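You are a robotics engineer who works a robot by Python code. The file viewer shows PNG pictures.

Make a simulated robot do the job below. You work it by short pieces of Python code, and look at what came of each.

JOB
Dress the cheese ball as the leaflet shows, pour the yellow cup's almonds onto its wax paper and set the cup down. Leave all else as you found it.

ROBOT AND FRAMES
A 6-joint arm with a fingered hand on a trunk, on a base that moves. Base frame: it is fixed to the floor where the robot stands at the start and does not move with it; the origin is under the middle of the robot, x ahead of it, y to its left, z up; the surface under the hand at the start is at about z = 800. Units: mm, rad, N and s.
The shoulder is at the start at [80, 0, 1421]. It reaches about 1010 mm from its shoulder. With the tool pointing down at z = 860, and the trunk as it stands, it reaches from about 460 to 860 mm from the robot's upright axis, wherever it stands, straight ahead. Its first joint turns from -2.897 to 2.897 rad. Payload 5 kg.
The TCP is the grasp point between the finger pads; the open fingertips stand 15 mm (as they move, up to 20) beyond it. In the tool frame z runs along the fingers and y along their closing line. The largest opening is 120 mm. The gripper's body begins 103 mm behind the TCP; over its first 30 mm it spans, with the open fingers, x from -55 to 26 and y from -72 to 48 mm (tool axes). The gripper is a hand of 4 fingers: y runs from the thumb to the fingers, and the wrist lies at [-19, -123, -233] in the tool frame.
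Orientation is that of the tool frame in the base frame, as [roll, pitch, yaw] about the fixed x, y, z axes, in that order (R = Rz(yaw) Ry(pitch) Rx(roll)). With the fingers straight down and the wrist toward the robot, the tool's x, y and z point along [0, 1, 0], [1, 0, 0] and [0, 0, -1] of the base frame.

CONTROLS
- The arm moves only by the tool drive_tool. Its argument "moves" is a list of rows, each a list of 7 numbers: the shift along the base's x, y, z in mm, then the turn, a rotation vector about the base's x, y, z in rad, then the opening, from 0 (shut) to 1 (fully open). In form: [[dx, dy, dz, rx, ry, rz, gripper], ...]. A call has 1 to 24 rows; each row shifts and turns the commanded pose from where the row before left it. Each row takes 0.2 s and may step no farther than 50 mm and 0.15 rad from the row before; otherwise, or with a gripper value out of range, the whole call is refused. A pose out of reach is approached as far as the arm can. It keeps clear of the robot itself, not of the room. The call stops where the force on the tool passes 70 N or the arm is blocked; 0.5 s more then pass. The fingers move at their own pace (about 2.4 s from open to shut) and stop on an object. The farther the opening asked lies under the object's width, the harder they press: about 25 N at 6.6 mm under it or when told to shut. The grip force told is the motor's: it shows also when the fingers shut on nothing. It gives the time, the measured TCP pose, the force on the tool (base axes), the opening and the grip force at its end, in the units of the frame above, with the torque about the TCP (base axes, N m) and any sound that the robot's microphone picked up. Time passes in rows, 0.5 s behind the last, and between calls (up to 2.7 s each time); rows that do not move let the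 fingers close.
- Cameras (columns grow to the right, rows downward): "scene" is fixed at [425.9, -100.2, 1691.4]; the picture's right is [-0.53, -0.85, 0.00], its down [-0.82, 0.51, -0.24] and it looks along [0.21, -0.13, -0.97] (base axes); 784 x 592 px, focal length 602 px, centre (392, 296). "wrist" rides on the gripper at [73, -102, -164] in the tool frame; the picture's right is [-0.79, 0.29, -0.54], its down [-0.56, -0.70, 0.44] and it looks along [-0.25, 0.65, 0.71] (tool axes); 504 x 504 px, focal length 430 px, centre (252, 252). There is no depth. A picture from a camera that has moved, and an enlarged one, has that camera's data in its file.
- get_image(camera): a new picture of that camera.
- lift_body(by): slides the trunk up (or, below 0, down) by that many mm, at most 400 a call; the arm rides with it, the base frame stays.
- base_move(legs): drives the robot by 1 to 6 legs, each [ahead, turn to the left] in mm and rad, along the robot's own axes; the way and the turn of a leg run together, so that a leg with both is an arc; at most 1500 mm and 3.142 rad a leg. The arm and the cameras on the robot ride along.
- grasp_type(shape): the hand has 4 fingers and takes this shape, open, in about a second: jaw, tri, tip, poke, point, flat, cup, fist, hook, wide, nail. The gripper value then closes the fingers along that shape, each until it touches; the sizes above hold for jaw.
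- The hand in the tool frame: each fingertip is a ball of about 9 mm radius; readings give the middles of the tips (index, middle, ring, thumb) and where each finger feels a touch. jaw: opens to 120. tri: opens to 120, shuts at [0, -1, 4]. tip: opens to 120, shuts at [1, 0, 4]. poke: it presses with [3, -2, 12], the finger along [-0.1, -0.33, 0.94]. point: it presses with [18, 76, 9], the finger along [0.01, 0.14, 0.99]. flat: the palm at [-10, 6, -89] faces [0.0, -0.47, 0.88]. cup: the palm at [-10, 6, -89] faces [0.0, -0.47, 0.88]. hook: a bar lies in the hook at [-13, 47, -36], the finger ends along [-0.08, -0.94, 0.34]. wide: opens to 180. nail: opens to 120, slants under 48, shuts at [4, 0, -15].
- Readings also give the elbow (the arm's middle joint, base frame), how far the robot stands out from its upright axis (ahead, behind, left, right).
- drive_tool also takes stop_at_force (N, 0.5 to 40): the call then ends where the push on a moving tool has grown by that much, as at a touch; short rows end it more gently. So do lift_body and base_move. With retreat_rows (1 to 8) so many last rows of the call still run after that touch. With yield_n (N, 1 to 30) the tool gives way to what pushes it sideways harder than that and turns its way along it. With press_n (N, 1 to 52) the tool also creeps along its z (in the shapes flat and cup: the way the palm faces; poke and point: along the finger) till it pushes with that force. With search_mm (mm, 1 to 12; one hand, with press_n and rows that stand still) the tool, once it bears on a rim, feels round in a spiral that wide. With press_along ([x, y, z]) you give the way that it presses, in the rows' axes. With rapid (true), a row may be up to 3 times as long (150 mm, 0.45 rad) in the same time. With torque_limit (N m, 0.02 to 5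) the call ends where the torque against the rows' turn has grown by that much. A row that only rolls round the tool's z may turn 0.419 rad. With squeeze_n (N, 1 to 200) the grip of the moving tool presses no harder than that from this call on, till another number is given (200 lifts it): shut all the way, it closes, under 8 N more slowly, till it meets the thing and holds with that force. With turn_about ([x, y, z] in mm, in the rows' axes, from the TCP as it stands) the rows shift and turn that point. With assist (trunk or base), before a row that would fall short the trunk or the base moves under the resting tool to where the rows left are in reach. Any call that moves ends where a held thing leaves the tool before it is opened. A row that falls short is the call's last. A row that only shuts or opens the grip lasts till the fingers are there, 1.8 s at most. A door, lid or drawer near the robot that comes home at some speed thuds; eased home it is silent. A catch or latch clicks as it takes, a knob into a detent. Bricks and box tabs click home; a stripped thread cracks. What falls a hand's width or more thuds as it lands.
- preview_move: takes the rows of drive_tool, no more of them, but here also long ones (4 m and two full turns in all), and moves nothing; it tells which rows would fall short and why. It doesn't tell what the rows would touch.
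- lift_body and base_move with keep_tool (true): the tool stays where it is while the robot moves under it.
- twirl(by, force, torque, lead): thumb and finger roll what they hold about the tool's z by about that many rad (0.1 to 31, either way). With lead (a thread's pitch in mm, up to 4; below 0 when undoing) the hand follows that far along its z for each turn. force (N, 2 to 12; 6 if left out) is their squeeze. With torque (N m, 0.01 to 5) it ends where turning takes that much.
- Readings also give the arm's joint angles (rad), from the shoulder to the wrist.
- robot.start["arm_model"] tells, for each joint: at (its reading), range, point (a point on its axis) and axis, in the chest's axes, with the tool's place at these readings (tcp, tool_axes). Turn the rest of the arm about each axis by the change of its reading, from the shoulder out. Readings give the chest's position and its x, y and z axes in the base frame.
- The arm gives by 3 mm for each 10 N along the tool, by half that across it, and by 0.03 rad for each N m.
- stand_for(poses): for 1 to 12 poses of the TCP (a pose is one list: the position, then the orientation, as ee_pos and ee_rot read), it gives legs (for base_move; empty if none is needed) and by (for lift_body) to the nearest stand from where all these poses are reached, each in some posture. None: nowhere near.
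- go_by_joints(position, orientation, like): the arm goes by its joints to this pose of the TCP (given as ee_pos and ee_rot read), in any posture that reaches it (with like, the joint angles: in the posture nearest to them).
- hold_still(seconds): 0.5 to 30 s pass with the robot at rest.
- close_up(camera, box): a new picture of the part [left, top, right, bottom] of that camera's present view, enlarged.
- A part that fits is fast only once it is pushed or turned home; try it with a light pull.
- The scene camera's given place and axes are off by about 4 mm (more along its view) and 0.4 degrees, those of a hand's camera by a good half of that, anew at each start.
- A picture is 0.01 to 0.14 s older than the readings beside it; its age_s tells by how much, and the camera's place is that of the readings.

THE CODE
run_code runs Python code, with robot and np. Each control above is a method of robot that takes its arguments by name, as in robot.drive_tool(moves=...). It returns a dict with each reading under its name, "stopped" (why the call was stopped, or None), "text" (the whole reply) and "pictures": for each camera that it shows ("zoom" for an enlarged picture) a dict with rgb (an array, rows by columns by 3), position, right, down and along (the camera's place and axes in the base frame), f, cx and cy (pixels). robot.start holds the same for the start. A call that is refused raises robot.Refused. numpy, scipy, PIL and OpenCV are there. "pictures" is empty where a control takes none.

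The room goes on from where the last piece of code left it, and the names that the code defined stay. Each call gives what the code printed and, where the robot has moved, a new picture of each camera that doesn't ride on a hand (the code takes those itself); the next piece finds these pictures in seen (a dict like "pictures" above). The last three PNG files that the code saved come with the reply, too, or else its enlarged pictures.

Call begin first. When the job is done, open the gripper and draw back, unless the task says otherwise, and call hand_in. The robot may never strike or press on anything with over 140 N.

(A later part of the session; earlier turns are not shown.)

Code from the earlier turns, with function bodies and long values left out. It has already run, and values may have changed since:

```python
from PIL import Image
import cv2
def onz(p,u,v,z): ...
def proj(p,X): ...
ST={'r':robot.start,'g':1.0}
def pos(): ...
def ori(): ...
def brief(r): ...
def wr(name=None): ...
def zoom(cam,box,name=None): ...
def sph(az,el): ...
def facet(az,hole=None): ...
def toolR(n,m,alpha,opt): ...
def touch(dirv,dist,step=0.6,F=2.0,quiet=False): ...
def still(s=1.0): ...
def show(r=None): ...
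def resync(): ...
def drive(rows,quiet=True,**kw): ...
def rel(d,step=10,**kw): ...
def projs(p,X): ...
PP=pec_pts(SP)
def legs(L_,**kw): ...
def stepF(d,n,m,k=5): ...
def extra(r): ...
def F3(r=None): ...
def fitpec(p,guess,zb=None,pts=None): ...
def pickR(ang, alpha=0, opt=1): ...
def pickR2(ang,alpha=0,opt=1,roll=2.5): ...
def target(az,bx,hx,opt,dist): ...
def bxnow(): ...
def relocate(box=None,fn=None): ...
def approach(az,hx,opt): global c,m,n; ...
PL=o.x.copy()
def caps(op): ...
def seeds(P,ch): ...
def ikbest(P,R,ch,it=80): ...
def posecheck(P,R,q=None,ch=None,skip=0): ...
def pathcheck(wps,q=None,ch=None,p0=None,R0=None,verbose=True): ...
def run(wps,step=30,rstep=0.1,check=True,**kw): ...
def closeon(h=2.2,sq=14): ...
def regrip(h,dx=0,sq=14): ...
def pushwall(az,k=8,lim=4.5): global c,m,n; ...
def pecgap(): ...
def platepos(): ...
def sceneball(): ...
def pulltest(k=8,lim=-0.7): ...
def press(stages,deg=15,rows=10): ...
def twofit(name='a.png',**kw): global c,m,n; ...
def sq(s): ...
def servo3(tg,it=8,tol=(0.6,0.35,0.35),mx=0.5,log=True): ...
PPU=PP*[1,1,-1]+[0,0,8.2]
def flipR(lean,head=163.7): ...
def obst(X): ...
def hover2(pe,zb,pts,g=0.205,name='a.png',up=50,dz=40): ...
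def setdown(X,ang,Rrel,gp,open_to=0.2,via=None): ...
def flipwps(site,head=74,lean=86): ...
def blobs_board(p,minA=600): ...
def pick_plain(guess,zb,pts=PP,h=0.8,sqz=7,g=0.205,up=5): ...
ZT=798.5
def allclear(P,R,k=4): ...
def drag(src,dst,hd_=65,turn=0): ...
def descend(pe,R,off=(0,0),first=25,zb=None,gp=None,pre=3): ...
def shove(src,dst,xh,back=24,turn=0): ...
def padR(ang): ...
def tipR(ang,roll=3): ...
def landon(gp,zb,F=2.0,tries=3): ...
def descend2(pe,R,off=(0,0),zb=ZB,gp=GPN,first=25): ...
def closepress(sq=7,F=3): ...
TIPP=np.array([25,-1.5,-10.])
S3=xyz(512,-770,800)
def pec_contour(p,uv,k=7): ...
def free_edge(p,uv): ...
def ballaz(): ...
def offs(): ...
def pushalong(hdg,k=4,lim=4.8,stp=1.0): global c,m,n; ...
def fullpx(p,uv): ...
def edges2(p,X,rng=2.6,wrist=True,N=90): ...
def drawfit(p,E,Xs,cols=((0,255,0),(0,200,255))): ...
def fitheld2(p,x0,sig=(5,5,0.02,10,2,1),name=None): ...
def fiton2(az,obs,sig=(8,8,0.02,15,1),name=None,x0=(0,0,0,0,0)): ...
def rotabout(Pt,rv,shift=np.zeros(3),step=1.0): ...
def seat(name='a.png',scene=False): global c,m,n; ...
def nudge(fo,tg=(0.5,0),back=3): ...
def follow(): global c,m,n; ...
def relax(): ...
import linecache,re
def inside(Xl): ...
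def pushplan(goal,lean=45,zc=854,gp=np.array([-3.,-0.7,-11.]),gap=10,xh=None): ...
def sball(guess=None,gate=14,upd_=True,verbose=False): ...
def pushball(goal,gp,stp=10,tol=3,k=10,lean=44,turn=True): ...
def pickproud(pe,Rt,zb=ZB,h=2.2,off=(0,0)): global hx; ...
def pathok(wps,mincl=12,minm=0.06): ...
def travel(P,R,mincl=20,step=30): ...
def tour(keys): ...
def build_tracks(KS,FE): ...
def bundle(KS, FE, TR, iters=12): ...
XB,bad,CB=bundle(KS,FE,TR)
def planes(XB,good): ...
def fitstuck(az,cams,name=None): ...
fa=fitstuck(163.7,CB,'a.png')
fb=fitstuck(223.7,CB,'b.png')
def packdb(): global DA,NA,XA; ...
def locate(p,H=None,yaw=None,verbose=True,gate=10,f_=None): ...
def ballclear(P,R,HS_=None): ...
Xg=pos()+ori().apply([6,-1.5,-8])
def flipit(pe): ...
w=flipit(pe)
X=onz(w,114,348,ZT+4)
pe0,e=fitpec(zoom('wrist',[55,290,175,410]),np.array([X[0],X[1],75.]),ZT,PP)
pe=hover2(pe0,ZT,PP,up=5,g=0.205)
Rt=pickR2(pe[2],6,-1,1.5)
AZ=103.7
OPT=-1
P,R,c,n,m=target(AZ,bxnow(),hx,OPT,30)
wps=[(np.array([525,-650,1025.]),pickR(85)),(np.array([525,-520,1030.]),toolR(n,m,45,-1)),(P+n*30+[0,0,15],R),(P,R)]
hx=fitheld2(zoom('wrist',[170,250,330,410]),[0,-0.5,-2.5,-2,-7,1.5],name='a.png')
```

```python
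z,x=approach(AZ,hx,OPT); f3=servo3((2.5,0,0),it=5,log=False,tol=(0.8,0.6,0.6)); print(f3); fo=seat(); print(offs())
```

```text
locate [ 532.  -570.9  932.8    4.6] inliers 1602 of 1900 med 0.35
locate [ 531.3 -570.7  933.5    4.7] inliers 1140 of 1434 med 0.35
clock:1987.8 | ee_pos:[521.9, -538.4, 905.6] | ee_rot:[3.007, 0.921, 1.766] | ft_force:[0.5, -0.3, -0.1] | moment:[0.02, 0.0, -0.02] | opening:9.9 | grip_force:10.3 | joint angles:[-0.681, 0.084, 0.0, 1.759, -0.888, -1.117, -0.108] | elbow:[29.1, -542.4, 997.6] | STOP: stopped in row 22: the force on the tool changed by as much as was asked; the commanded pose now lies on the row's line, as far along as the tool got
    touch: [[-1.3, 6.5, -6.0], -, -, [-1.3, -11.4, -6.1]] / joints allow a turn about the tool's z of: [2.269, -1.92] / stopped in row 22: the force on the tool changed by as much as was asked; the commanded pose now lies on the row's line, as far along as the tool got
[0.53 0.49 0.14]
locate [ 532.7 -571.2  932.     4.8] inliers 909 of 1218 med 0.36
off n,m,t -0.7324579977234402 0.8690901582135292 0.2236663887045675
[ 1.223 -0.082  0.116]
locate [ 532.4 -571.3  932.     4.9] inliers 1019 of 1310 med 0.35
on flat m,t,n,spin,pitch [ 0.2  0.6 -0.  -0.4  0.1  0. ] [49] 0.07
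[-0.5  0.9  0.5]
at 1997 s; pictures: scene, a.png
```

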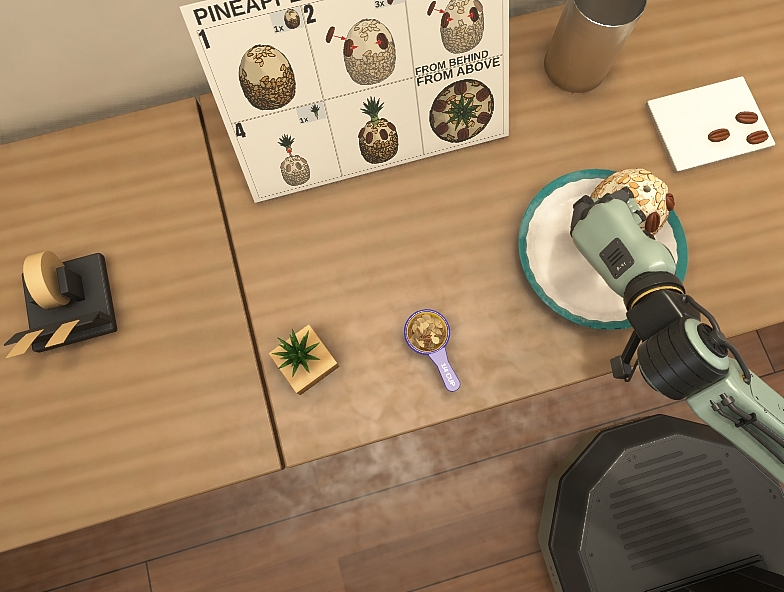

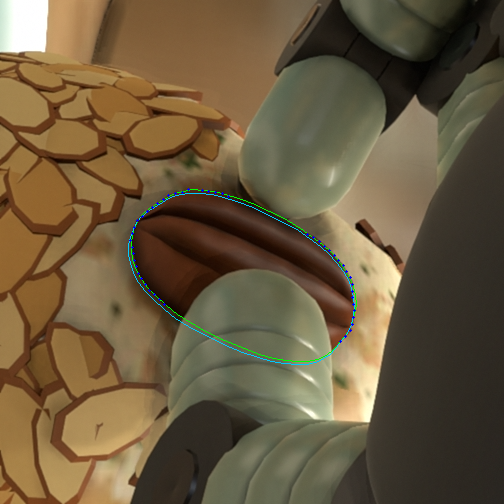

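```python
r=rel(n*1.5,step=0.75); r=rel(m*0.9,step=0.9); r=touch(-n,4,step=0.35,F=1.5,quiet=True)
for tg in ((3,0,0),(6,0.3,0),(8.6,0.8,0)):
    f3=servo3(tg,it=8,tol=(0.7,0.7,0.6),mx=0.6,log=tg[0]>8); print('->',f3.round(2),pos())
r=still(2); print(F3(),r['opening']); fo=seat()
def pulltest(lim=-0.9,k=10,d=0.35):
    f3=servo3((4,0,0),it=5,tol=(1.2,0.6,0.6),mx=0.7,log=False); f3=servo3((1,0,0),it=6,tol=(0.8,0.5,0.5),mx=0.5,log=False); print('unloaded',f3.round(2)); t=np.cross(n,m); tot=0
    for i in range(k):
        f3,r=stepF(n*d+np.clip(f3[1]/8,-.15,.15)*m+np.clip(f3[2]/8,-.15,.15)*t,n,m,5); tot+=d; print('   pull %.2f'%tot,f3.round(2),r['opening'],(pos()-c)@n)
        if f3[0]<lim: return True
    return False
print(pulltest())
```

```text
clock:1998.9 | ee_pos:[522.1, -538.8, 907.4] | ee_rot:[3.007, 0.921, 1.768] | ft_force:[-0.1, 0.0, 0.0] | moment:[0.01, -0.04, 0.02] | opening:9.5 | grip_force:10.2 | joint angles:[-0.681, 0.08, 0.0, 1.765, -0.887, -1.119, -0.112] | elbow:[28.9, -542.7, 996.8] | STOP: stopped in row 3: the force on the tool changed by as much as was asked; the commanded pose now lies on the row's line, as far along as the tool got
    touch: [[-0.8, 6.2, -7.3], -, -, [-2.6, -12.4, -5.6]] / joints allow a turn about the tool's z of: [2.269, -1.92] / stopped in row 3: the force on the tool changed by as much as was asked; the commanded pose now lies on the row's line, as far along as the tool got
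-> [ 3.46 -0.5  -0.17] [ 523.  -539.3  907.5]
-> [ 5.37  0.21 -0.22] [ 522.3 -540.8  906.4]
    [0.6  0.09 0.  ] [ 5.3   0.25 -0.35] 10.2
    [0.6  0.09 0.  ] [ 5.56  0.42 -0.14] 10.3
    [0.6 0.  0. ] [ 6.97  1.7  -0.66] 10.4
    [ 0.41 -0.15  0.11] [ 7.07  1.55 -0.42] 10.4
    [ 0.38 -0.13  0.07] [ 6.59  1.66 -0.25] 10.5
    [ 0.5  -0.14  0.  ] [ 6.8   2.01 -0.21] 10.5
    [ 0.45 -0.2   0.  ] [ 7.65  1.26 -0.98] 10.6
    [ 0.24 -0.08  0.16] [ 6.84  0.93 -0.73] 10.6
-> [ 6.84  0.93 -0.73] [ 522.8 -541.6  905.3]
[ 7.2   1.32 -0.67] 10.6
locate [ 531.9 -571.9  933.     3.5] inliers 915 of 1210 med 0.36
on flat m,t,n,spin,pitch [ 1.6 -0.2 -0.   1.5  0.1  0.1] [48] 0.08
unloaded [ 0.95  0.42 -0.2 ]
   pull 0.35 [ 1.62 -0.12  0.28] 9.9 -7.397579456133771
   pull 0.70 [ 1.8  -0.51 -0.81] 9.7 -7.374433130513947
   pull 1.05 [ 0.45 -1.01 -0.27] 10.5 -7.051870618367531
   pull 1.40 [ 1.47  0.04 -0.07] 10.6 -6.113894897706225
   pull 1.75 [ 0.64 -0.2  -0.22] 9.4 -6.139512789166291
   pull 2.10 [ 0.24 -0.16 -0.26] 9.3 -6.139512789166291
   pull 2.45 [ 0.13 -0.13  0.32] 9.4 -6.139512789166291
   pull 2.80 [ 0.16  0.18 -0.02] 9.4 -6.139512789166291
   pull 3.15 [ 0.21 -0.33  0.05] 9.4 -5.063134378396817
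   pull 3.50 [ 0.04 -0.2  -0.13] 9.4 -5.087516486936791
False
at 2056 s; pictures: scene, a.png
```

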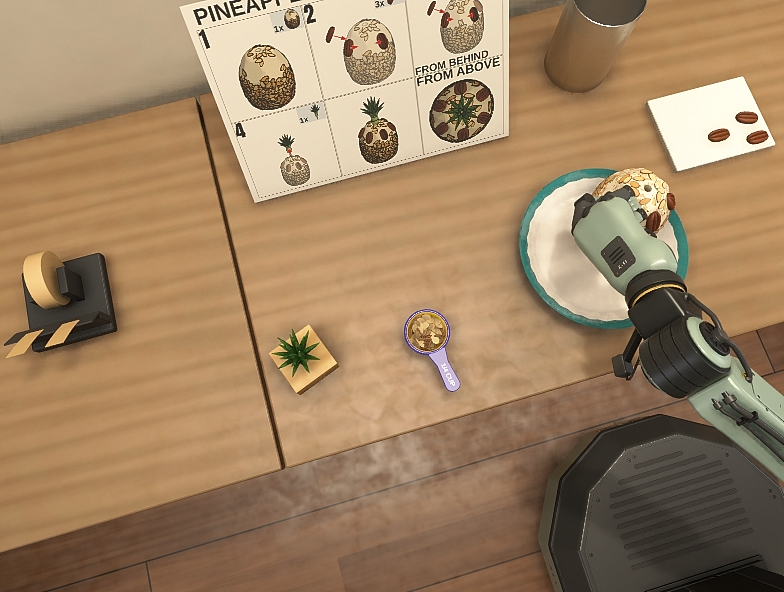

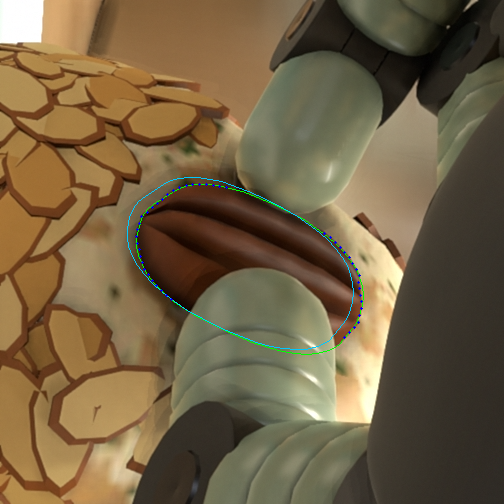

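```python
fo=seat(); print(offs(),fitheld2(zoom('wrist',[170,250,330,410]),hx)); print(platepos())
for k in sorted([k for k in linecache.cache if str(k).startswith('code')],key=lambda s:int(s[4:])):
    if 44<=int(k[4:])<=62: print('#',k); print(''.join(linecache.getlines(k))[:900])
```

```text
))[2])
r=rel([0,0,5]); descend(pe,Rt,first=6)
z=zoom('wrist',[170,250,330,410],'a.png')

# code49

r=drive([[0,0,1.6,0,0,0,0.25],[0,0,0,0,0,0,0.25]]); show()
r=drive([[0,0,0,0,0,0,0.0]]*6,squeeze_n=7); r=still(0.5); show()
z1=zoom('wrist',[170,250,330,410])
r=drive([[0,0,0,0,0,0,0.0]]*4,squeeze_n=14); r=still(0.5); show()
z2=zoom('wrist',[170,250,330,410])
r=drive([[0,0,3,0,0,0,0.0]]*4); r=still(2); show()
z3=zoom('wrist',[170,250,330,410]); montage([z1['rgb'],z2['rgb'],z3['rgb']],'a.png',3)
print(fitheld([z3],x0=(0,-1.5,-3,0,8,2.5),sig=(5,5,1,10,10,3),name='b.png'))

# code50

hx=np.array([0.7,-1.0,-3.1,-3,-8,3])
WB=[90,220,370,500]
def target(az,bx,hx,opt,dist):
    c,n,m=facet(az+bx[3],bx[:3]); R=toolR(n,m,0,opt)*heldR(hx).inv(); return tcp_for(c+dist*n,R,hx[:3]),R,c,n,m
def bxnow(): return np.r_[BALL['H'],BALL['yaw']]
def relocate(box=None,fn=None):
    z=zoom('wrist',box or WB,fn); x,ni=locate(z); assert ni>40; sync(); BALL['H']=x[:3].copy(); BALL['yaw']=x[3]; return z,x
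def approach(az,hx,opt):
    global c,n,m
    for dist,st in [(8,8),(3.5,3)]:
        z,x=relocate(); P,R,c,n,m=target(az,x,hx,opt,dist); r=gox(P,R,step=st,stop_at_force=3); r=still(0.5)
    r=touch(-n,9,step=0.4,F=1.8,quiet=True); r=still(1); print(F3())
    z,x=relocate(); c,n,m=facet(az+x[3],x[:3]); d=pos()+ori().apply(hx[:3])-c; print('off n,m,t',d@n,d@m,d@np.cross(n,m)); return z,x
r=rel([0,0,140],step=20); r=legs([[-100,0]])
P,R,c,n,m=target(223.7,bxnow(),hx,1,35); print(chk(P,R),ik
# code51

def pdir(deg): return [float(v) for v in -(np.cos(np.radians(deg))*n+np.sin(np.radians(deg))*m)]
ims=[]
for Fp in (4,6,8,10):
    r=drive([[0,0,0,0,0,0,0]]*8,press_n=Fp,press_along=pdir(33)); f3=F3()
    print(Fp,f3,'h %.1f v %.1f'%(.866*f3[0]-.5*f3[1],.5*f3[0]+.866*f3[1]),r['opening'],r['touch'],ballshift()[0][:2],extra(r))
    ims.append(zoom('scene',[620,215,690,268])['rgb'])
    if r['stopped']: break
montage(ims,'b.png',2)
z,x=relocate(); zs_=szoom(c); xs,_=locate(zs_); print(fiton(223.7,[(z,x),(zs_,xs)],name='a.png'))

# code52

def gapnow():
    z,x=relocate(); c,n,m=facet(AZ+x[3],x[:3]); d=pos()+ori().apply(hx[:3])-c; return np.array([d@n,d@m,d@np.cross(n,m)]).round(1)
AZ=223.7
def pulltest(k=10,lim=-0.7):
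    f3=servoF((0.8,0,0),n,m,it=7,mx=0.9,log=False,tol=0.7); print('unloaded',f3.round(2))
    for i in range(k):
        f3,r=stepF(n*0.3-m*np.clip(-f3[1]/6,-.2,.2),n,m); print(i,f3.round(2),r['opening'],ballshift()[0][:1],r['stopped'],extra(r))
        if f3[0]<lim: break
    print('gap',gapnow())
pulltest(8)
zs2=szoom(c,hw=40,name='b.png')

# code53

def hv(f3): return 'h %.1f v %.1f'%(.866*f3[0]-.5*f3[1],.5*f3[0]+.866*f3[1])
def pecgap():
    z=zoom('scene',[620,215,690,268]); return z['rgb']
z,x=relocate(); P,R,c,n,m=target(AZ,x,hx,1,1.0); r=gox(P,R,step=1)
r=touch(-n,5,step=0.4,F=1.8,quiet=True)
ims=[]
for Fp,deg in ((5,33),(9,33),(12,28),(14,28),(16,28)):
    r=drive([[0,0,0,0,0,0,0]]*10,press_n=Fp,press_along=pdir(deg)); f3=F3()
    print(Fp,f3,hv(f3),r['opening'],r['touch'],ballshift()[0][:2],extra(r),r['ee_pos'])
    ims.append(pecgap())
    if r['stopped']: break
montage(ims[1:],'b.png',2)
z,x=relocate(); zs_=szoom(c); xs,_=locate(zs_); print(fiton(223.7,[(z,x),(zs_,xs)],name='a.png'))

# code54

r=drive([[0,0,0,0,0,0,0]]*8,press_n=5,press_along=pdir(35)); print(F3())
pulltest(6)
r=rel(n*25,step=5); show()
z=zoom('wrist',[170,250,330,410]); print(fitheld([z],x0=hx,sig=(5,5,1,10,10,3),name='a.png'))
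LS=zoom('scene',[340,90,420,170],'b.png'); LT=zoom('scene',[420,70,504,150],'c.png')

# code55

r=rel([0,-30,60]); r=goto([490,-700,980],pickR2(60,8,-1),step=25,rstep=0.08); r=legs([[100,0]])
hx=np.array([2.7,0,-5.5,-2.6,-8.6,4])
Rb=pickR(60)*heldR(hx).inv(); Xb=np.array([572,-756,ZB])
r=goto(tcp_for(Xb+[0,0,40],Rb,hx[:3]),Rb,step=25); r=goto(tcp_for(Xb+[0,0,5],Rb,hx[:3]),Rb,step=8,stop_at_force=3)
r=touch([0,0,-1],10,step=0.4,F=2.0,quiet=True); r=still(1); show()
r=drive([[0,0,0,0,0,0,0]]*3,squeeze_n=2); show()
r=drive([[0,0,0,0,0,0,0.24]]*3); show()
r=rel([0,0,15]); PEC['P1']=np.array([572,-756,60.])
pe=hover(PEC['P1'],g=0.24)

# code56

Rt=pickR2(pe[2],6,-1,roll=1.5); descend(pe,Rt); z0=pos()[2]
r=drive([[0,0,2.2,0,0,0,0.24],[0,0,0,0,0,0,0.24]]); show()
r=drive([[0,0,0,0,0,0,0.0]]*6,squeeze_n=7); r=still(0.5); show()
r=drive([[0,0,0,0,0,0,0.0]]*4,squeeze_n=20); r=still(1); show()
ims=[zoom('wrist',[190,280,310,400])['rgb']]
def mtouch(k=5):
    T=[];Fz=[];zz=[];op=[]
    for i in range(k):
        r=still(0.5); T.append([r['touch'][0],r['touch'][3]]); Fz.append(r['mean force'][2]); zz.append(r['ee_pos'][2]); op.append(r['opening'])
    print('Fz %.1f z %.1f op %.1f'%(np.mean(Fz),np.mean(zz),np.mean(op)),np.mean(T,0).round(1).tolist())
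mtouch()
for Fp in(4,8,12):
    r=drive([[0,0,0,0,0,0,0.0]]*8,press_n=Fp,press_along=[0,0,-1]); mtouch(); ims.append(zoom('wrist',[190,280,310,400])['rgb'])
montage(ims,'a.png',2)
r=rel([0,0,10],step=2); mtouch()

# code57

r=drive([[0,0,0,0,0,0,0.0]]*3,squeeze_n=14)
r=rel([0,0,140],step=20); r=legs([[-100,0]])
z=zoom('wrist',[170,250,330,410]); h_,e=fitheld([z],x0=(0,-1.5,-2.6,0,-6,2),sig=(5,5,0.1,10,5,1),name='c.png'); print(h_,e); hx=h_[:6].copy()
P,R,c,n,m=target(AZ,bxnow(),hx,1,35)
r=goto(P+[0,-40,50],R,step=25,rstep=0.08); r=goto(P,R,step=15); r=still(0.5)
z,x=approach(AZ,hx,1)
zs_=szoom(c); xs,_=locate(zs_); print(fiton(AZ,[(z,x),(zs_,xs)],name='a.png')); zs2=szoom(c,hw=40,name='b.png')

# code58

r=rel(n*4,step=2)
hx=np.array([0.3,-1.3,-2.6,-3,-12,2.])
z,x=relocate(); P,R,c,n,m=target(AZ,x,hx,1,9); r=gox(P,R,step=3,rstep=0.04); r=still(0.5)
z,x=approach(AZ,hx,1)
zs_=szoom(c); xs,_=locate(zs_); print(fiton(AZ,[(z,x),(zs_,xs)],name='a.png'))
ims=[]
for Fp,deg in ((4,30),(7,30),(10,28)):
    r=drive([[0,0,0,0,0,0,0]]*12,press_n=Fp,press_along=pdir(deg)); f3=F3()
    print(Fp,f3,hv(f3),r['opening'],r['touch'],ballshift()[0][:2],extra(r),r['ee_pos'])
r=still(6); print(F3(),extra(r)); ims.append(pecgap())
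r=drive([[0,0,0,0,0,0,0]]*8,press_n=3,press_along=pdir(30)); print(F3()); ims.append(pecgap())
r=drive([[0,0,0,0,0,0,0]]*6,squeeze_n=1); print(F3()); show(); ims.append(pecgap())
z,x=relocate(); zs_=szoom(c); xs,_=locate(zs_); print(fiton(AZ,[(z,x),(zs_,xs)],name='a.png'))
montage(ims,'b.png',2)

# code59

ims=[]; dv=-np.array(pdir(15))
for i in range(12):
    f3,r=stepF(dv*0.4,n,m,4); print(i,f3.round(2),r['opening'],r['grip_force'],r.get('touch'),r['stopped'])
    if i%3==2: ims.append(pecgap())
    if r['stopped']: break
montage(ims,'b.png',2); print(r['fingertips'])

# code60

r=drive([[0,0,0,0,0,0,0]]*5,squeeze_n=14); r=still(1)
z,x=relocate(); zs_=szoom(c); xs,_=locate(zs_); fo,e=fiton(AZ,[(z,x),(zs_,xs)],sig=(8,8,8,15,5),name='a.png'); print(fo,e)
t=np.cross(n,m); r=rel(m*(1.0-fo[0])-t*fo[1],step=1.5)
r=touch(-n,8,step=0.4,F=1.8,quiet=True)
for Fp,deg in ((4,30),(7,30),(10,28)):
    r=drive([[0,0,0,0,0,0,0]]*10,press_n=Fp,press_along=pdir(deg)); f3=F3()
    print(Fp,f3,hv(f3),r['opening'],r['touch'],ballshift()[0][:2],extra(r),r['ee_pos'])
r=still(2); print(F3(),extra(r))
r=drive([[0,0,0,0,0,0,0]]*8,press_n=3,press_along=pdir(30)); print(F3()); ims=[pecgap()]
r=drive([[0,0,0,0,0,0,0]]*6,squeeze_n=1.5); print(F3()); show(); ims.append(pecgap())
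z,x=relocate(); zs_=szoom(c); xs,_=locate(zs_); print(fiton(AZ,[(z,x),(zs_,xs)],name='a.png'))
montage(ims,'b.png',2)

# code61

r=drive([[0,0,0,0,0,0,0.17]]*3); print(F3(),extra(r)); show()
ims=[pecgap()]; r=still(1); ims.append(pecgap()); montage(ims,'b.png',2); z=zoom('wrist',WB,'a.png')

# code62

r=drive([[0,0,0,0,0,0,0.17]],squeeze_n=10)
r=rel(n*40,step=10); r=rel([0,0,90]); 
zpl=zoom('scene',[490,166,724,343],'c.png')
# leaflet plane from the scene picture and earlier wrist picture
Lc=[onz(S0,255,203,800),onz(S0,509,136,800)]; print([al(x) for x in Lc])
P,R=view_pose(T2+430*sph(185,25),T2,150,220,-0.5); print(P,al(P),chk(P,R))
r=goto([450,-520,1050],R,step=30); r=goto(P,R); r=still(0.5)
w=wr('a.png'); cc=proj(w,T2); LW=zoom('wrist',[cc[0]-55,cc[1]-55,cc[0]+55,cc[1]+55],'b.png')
at 2056 s; pictures: a.png
```

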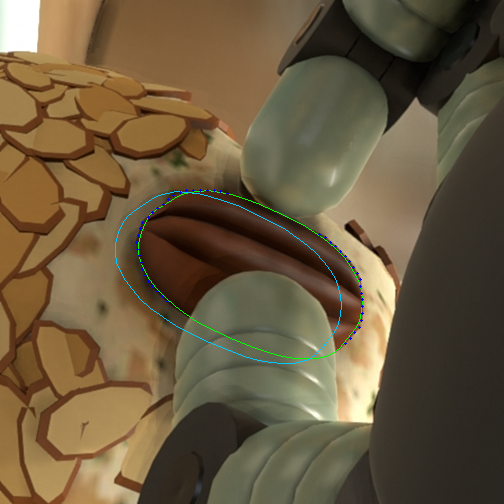

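```python
print(platepos()); z,x=relocate(); c,n,m=facet(AZ+x[3],x[:3]); hx=fitheld2(zoom('wrist',[170,250,330,410]),hx)
r=rel(n*2-m*1.0,step=1)
for i in range(3):
    r=touch(-n,7,step=0.35,F=2.0,quiet=True); r=still(1)
    if F3()[0]>0.7: break
f3=servo3((3,0,0),it=6,log=False,tol=(0.8,0.6,0.6)); print(f3); fo=seat()
```

```text
[ 507.1 -524.9]
locate [ 532.1 -572.8  933.     4.4] inliers 1022 of 1323 med 0.37
held [ 1.3   1.39 -2.5  -5.06 -7.29  1.6   0.41] 49 0.1
clock:2059.7 | ee_pos:[523.1, -541.4, 904.4] | ee_rot:[3.006, 0.921, 1.767] | ft_force:[-0.6, 0.9, 0.7] | moment:[0.0, 0.0, -0.01] | opening:9.4 | grip_force:10.0 | joint angles:[-0.674, 0.08, 0.0, 1.763, -0.883, -1.112, -0.112] | elbow:[29.9, -540.4, 993.7] | STOP: stopped in row 13: the force on the tool changed by as much as was asked; the commanded pose now lies on the row's line, as far along as the tool got
    touch: [[-1.1, 6.6, -6.0], -, -, [-2.7, -12.1, -6.5]] / joints allow a turn about the tool's z of: [2.269, -1.92] / stopped in row 13: the force on the tool changed by as much as was asked; the commanded pose now lies on the row's line, as far along as the tool got
clock:2062.1 | ee_pos:[523.2, -541.8, 904.4] | ee_rot:[3.006, 0.921, 1.767] | ft_force:[-0.6, 0.5, 1.0] | moment:[0.03, 0.0, 0.02] | opening:9.4 | grip_force:10.4 | joint angles:[-0.674, 0.08, 0.0, 1.761, -0.883, -1.112, -0.112] | elbow:[29.9, -540.4, 993.7] | STOP: stopped in row 5: the force on the tool changed by as much as was asked; the commanded pose now lies on the row's line, as far along as the tool got
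    touch: [[-0.7, 7.3, -5.9], -, -, [-1.6, -12.4, -6.1]] / joints allow a turn about the tool's z of: [2.269, -2.094] / stopped in row 5: the force on the tool changed by as much as was asked; the commanded pose now lies on the row's line, as far along as the tool got
clock:2064.5 | ee_pos:[522.8, -541.5, 904.8] | ee_rot:[3.006, 0.921, 1.767] | ft_force:[-0.2, 0.1, 0.1] | moment:[0.03, -0.02, 0.0] | opening:10.0 | grip_force:9.8 | joint angles:[-0.672, 0.08, 0.0, 1.761, -0.883, -1.11, -0.112] | elbow:[29.9, -540.4, 993.7] | STOP: stopped in row 4: the force on the tool changed by as much as was asked; the commanded pose now lies on the row's line, as far along as the tool got
    touch: [[-1.5, 6.4, -6.7], -, -, [-1.9, -11.9, -6.4]] / joints allow a turn about the tool's z of: [2.269, -2.094] / stopped in row 4: the force on the tool changed by as much as was asked; the commanded pose now lies on the row's line, as far along as the tool got
[ 2.908  0.307 -0.573]
locate [ 532.  -573.3  932.9    4.6] inliers 913 of 1148 med 0.36
on flat m,t,n,spin,pitch [ 0.4  0.5 -0.  -3.1  0.2  0. ] [47] 0.08
at 2069 s; pictures: scene, a.png
```

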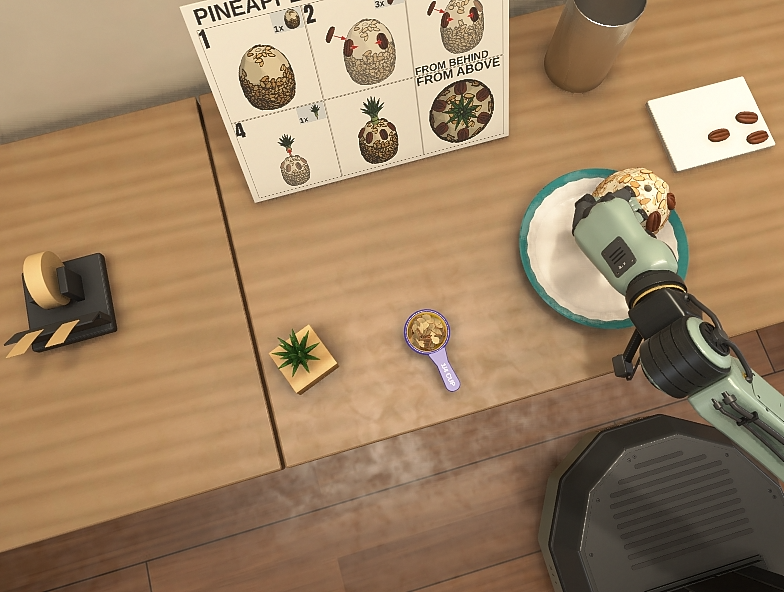

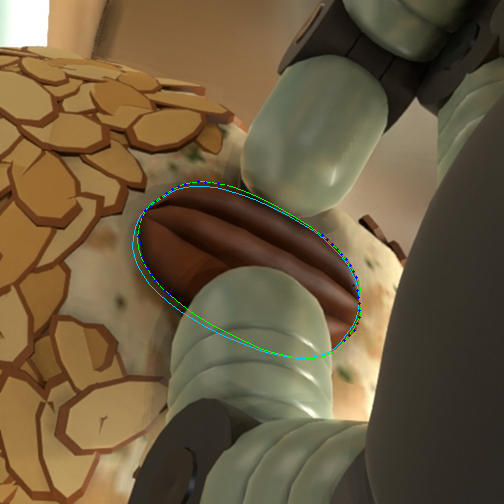

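```python
f3=servo3((6,1.2,0),it=6,tol=(0.9,0.7,0.7),mx=0.7,log=False); sq(13); print(f3.round(2))
for tg in ((8.5,2.6,0),(11,4.2,0)):
    f3=servo3(tg,it=7,tol=(0.7,0.7,0.7),mx=0.7); print('->',f3.round(2),pos())
r=still(3); print(F3(),r['opening'],r['touch']); fo=seat(); print(platepos())
```

```text
[ 5.94  1.27 -0.97]
    [0.7  0.19 0.17] [ 5.8   1.33 -1.49] 11.0
    [0.68 0.21 0.25] [ 6.51  0.87 -0.84] 11.0
    [0.5  0.29 0.14] [ 8.32  1.4  -1.46] 11.3
    [0.   0.2  0.24] [ 8.16  2.28 -1.29] 11.1
    [0.   0.   0.22] [ 8.13  2.57 -0.48] 11.0
-> [ 8.13  2.57 -0.48] [ 522.4 -543.6  904. ]
    [0.7  0.39 0.17] [ 7.75  2.34 -0.28] 11.0
    [0.7  0.31 0.  ] [ 8.62  4.11 -0.39] 11.0
    [0.6 0.  0. ] [10.86  4.62 -0.85] 11.1
    [ 0.   -0.    0.14] [10.04  3.2  -0.88] 11.8
    [0.24 0.17 0.15] [10.31  3.68 -0.88] 11.8
    [0.17 0.09 0.15] [ 9.45  5.78 -0.86] 11.8
    [ 0.39 -0.26  0.14] [10.03  5.53  0.25] 11.8
-> [10.03  5.53  0.25] [ 521.6 -542.5  904. ]
[10.02  5.41  0.19] 11.7 [[0.5, 7.2, -6.1], None, None, [-1.2, -10.9, -6.9]]
locate [ 530.6 -574.9  933.4    5.4] inliers 897 of 1137 med 0.37
on flat m,t,n,spin,pitch [ 0.4  0.5  0.  -3.4  0.2 -0. ] [47] 0.1
[ 507.4 -525.4]
at 2100 s; pictures: scene, a.png
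```

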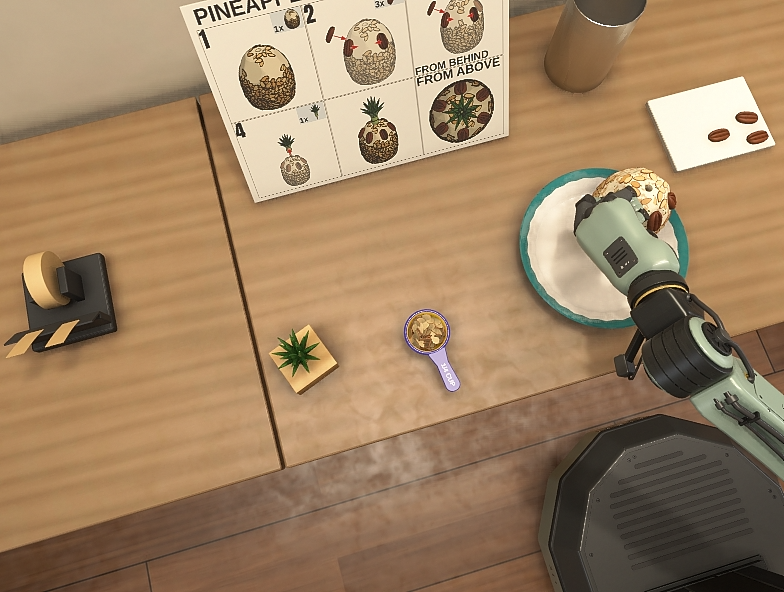

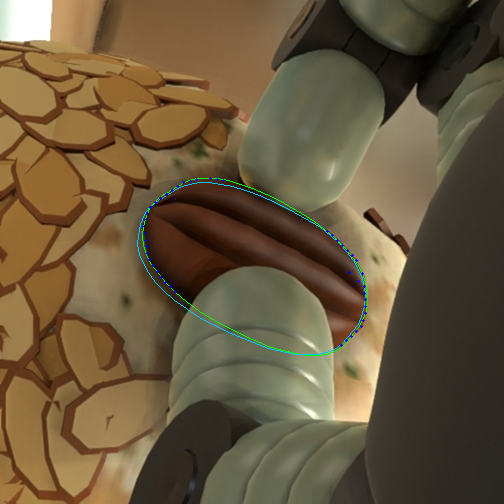

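```python
for tg in ((9.2,2.6,0),(7.8,0.8,0),(6,0,0)):
    f3=servo3(tg,it=6,tol=(0.9,0.7,0.6),mx=0.5); print('->',f3.round(2),pos())
sq(10); print(pulltest())
```

```text
[-0.19 -0.49 -0.07] [10.03  5.62  0.14] 11.7
    [-0.21 -0.5  -0.  ] [10.84  3.41 -0.29] 11.7
    [-0.41 -0.13  0.  ] [ 9.02  4.   -0.04] 11.3
    [ 0.   -0.23  0.  ] [ 8.94  4.12 -0.3 ] 11.3
    [ 0.   -0.25  0.  ] [9.02 1.52 0.04] 11.3
    [ 0.    0.18 -0.  ] [ 9.22  3.67 -0.25] 11.3
-> [ 9.22  3.67 -0.25] [ 522.2 -543.7  902.9]
    [-0.24 -0.5   0.1 ] [ 8.12  2.66 -0.15] 11.3
    [-0.   -0.31  0.  ] [8.54 1.92 0.95] 11.3
    [-0.18 -0.19 -0.16] [ 9.16  1.84 -0.42] 11.4
    [-0.34 -0.17  0.07] [ 8.48  2.21 -0.29] 11.3
    [-0.17 -0.24  0.  ] [ 7.88  1.9  -0.21] 11.2
    [-0.   -0.18  0.  ] [ 6.71  0.68 -0.27] 11.2
-> [ 6.71  0.68 -0.27] [ 522.3 -544.1  903.1]
    [-0.33 -0.14  0.  ] [ 6.66  1.22 -0.29] 11.2
    [-0.17 -0.2   0.  ] [ 6.01 -0.44 -0.11] 11.2
-> [ 6.01 -0.44 -0.11] [ 522.4 -544.6  905.5]
unloaded [ 0.41 -0.23 -0.13]
   pull 0.35 [ 0.16  0.1  -0.22] 9.7 -6.710964099665042
   pull 0.70 [ 0.01 -0.11  0.18] 9.7 -5.766407318704748
   pull 1.05 [0.05 0.04 0.04] 9.7 -5.816407318704759
   pull 1.40 [-0.06  0.1   0.02] 9.7 -7.164399497235269
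   pull 1.75 [ 0.26 -0.06  0.12] 9.7 -7.164399497235269
   pull 2.10 [-0.1  -0.28 -0.15] 9.7 -7.164399497235269
   pull 2.45 [ 0.16 -0.24  0.14] 9.7 -7.164399497235269
   pull 2.80 [ 0.24 -0.06  0.1 ] 9.7 -6.5904551016969855
   pull 3.15 [0.01 0.05 0.17] 9.7 -6.6188388055403
   pull 3.50 [-0.12  0.22 -0.19] 9.7 -5.4743854120341515
False
at 2148 s; pictures: scene
```

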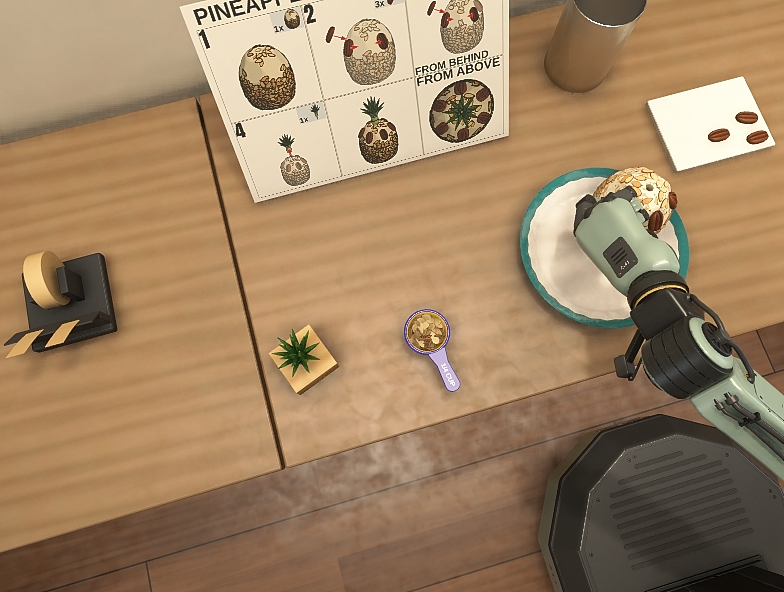

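```python
z,x=relocate(); c,n,m=facet(AZ+x[3],x[:3]); hx=fitheld2(zoom('wrist',[170,250,330,410]),hx); print(offs())
def touchflat():
    for i in range(4):
        r=touch(-n,7,step=0.35,F=2.0,quiet=True); r=still(0.8)
        if F3()[0]>0.7: break
_brief=brief
def brief(r):
    if r['stopped'] and 'as much as was asked' in r['stopped']: return
    _brief(r)
Pt=ST['C']+ST['CR'].apply(hx[:3]); rotabout(Pt,n*np.radians(2.5),n*1.0+m*0.3); touchflat()
f3=servo3((3,0,0),it=6,log=False,tol=(0.8,0.6,0.6)); print(f3); fo=seat()
```

```text
locate [ 530.7 -576.3  933.3    5.7] inliers 964 of 1227 med 0.35
held [ 1.    0.61 -2.5  -3.39 -7.24  1.67  0.52] 47 0.09
[-1.6  2.4  3.5]
[ 2.807 -0.916  0.076]
locate [ 531.4 -576.   933.4    5.9] inliers 1004 of 1282 med 0.35
on flat m,t,n,spin,pitch [ 1.4  0.6 -0.  -0.6  0.1  0.1] [49] 0.06
at 2166 s; pictures: scene, a.png
```

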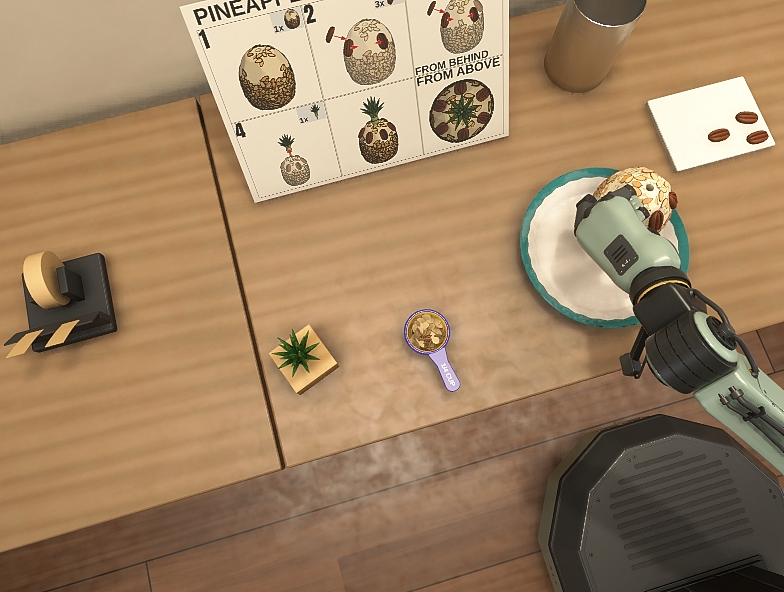

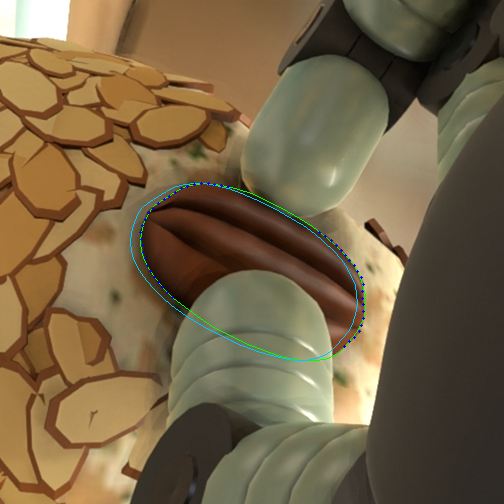

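```python
def presshome():
    f3=servo3((6,0.8,0),it=6,tol=(0.9,0.7,0.7),mx=0.7,log=False); sq(12); print(f3.round(2))
    f3=servo3((9.8,2.8,0),it=9,tol=(0.7,0.8,0.6),mx=0.7); r=still(6); print('top',F3(),r['opening'])
    sq(10); f3=servo3((8.0,0.4,0),it=10,tol=(0.55,0.6,0.5),mx=0.5); r=still(3); print('square',F3(),r['opening'],extra(r))
presshome(); fo=seat(); print(platepos())
relax(); show()
```

```text
[4.59 0.38 0.55]
    [0.7  0.09 0.15] [ 5.82  2.17 -0.95] 10.4
    [0.7  0.11 0.16] [7.69 2.66 0.35] 10.6
    [ 0.53  0.   -0.  ] [ 8.68  2.73 -0.76] 10.6
    [0.28 0.   0.13] [ 8.71  2.8  -0.91] 10.6
    [ 0.27 -0.    0.15] [ 8.72  2.67 -0.7 ] 10.6
    [0.27 0.   0.12] [ 8.52  3.05 -1.2 ] 10.6
    [ 0.32 -0.    0.2 ] [8.33 2.51 0.73] 10.6
    [ 0.37  0.   -0.12] [ 9.27  2.28 -0.64] 10.7
    [0.13 0.09 0.11] [ 9.62  3.48 -0.35] 11.6
top [ 9.81  3.28 -0.47] 11.6
    [-0.44 -0.45  0.  ] [ 8.03  1.42 -0.39] 11.6
    [-0.   -0.17  0.06] [7.49 3.24 0.45] 11.6
    [ 0.13 -0.47 -0.07] [7.16 0.91 0.44] 11.6
    [ 0.21 -0.09 -0.07] [ 7.57  0.92 -0.17] 11.6
square [ 7.49  1.01 -0.4 ] 11.5 []
locate [ 532.4 -578.4  932.5    6.3] inliers 949 of 1191 med 0.35
on flat m,t,n,spin,pitch [ 1.4  0.6 -0.  -0.7  0.1  0.1] [48] 0.07
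[ 508.  -528.8]
6 [ 7.32  1.28 -0.21] 12.0 5.8
3 [ 7.13  0.45 -0.35] 12.2 3.1
1.5 [ 6.45  0.29 -0.8 ] 12.6 0.9
[522.5, -548.3, 903.9] F [-2.61, 4.84, 3.48] op 12.6 gf 0.9 (array([  5. ,  14.1, -15. ]), array([  3.3, -19. , -16.7])) touch [[1.3, 8.9, -7.8], None, None, [1.3, -11.8, -9.0]] None
at 2208 s; pictures: scene, a.png
```

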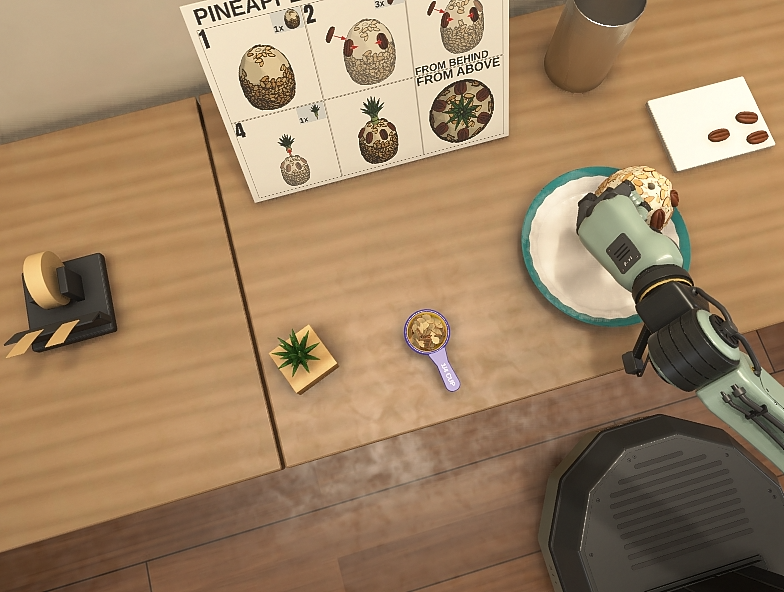

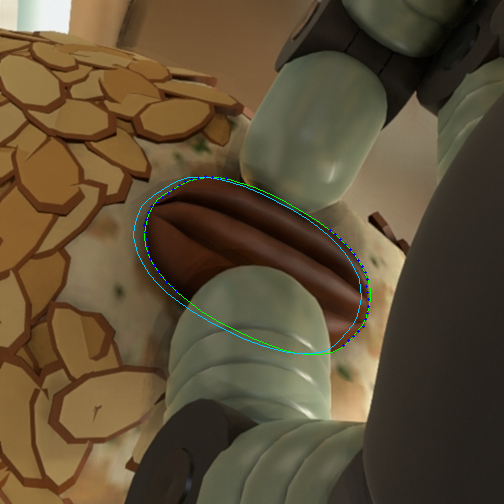

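```python
f3=servo3((6.5,0.2,0),it=4,tol=(1.0,0.6,0.4),mx=0.3); print(f3.round(2))
def letgo():
    r=drive([[0,0,0,0,0,0,0.17]]*5); r=still(1); show(); z1=zoom('wrist',[170,250,330,410])
    r=drive([[0,0,0,0,0,0,0.24]]*4); r=still(1); show(); z2=zoom('wrist',[170,250,330,410])
    Image.fromarray(np.hstack([z1['rgb'],z2['rgb']])).save('a.png')
letgo()
```

```text
[ 0.   -0.07  0.14] [ 6.35  0.67 -0.77] 12.6
    [ 0.   -0.08  0.13] [ 6.29  0.64 -0.73] 12.6
    [ 0.   -0.07  0.12] [ 6.29  0.79 -0.8 ] 12.6
    [ 0.   -0.1   0.13] [ 6.15  0.76 -0.69] 12.6
[ 6.15  0.76 -0.69]
[522.4, -547.8, 904.0] F [-0.49, 0.2, 0.2] op 19.0 gf 0.1 (array([  3.7,  18.1, -14. ]), array([  2.7, -21.6, -15.8])) touch None None
[522.4, -547.8, 904.0] F [0.04, 0.02, 0.11] op 28.5 gf 0.0 (array([  2.8,  24.2, -14.4]), array([  2.2, -24.3, -16. ])) touch None None
at 2221 s; pictures: scene, a.png
```

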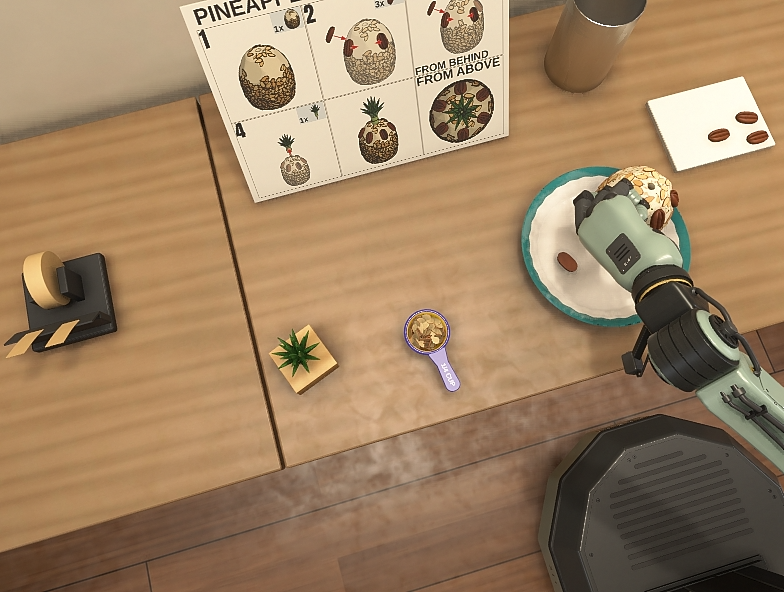

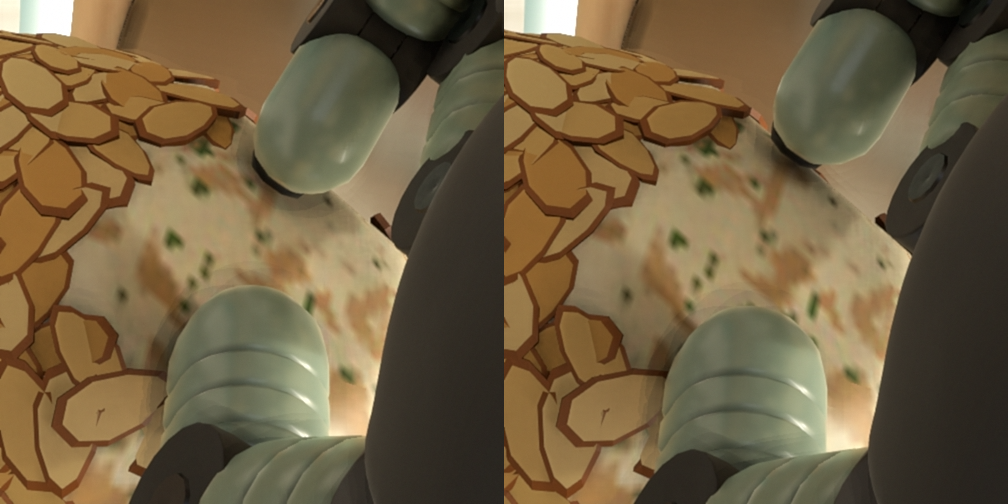

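```python
r=rel(n*6,step=1); r=rel(n*45,step=6); r=drive([[0,0,0,0,0,0,0.24]],squeeze_n=10)
run([(ST['C']+n*30+[0,0,60],None),(np.array([500,-470,1010.]),pickR(95))],step=25,rstep=0.08); r=still(0.5)
PL[:2]=platepos()
w=wr(); print(proj(w,[PL[0],PL[1],820]))
a=zoom('wrist',[235,0,335,100]); b=zoom('wrist',[335,35,465,165]); c_=zoom('wrist',[215,105,335,225])
Image.fromarray(np.hstack([w['rgb'],b['rgb'],c_['rgb']])).save('a.png')
```

```text
wp [ 498. -484. 1004.] ok True margin 0.60 minJ2 0.11 jump 0.05 (69, 'iDIP', 'ball') [-0.82  0.17  0.    1.97 -0.87 -1.41 -0.31]
 wp [ 500. -470. 1010.] ok True margin 0.27 minJ2 0.19 jump 0.09 (117, 'ring', 'ball') [-0.45  0.31  0.    2.07 -0.05 -1.74  0.06]
[181.004 443.075]
at 2229 s; pictures: scene, a.png
```

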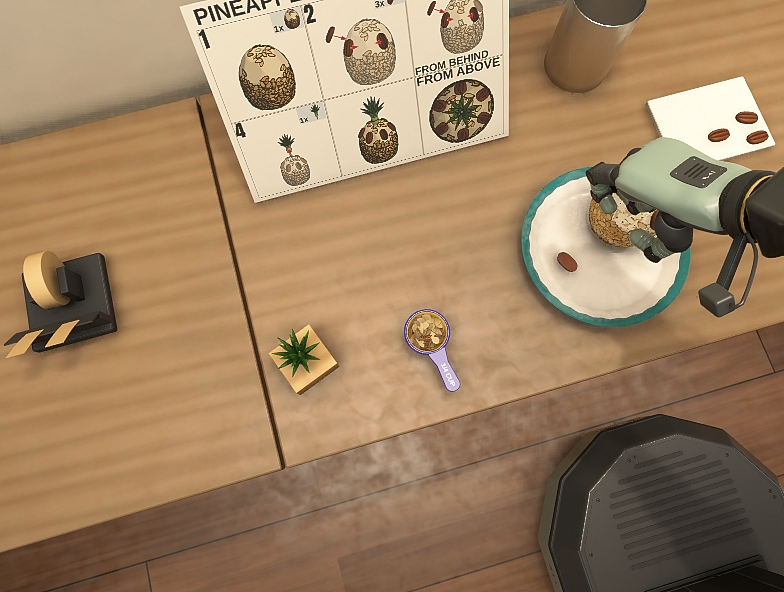

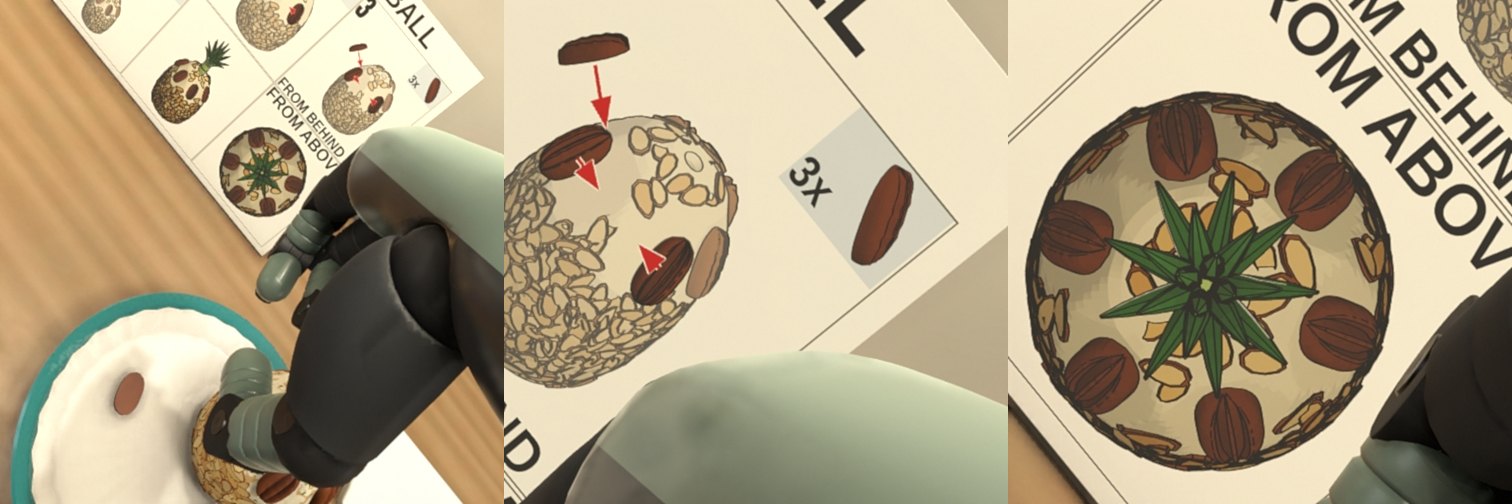

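```python
import os,glob
print(os.getcwd(),len(os.listdir('.')),sorted(os.listdir('.'))[:8])
def rect(p,cc,ax,ay,W=46,Hh=28,s=14):
    uu,vv=np.meshgrid((np.arange(W*s)+.5)/s-W/2,(np.arange(Hh*s)+.5)/s-Hh/2); X=cc+uu[...,None]*ax+vv[...,None]*ay
    q=projs(p,X.reshape(-1,3)).reshape(Hh*s,W*s,2).astype(np.float32)-0.5; im=cv2.remap(p['rgb'],q[...,0],q[...,1],cv2.INTER_CUBIC)
    return np.clip((im/255.)**0.7*300,0,255).astype(np.uint8)
rows=[]
for az,fx,ks in ((163.7,fa,[(150,30),(180,30)]),(223.7,fb,[(210,30),(240,30)])):
    cc,nn,mm=facet(az,np.zeros(3)); tt=np.cross(nn,mm)
    rows.append(np.hstack([rect(CB[k],cc+fx[0]*mm+fx[1]*tt+5*nn,mm,-tt) for k in ks]))
Image.fromarray(np.vstack(rows)).save('a.png')
```

```text
/workdir/runs/start0 22 ['.link', '.mark', '.new', '.shown', 'a.png', 'b.png', 'c.png', 'nail.png']
at 2229 s; pictures: a.png
```

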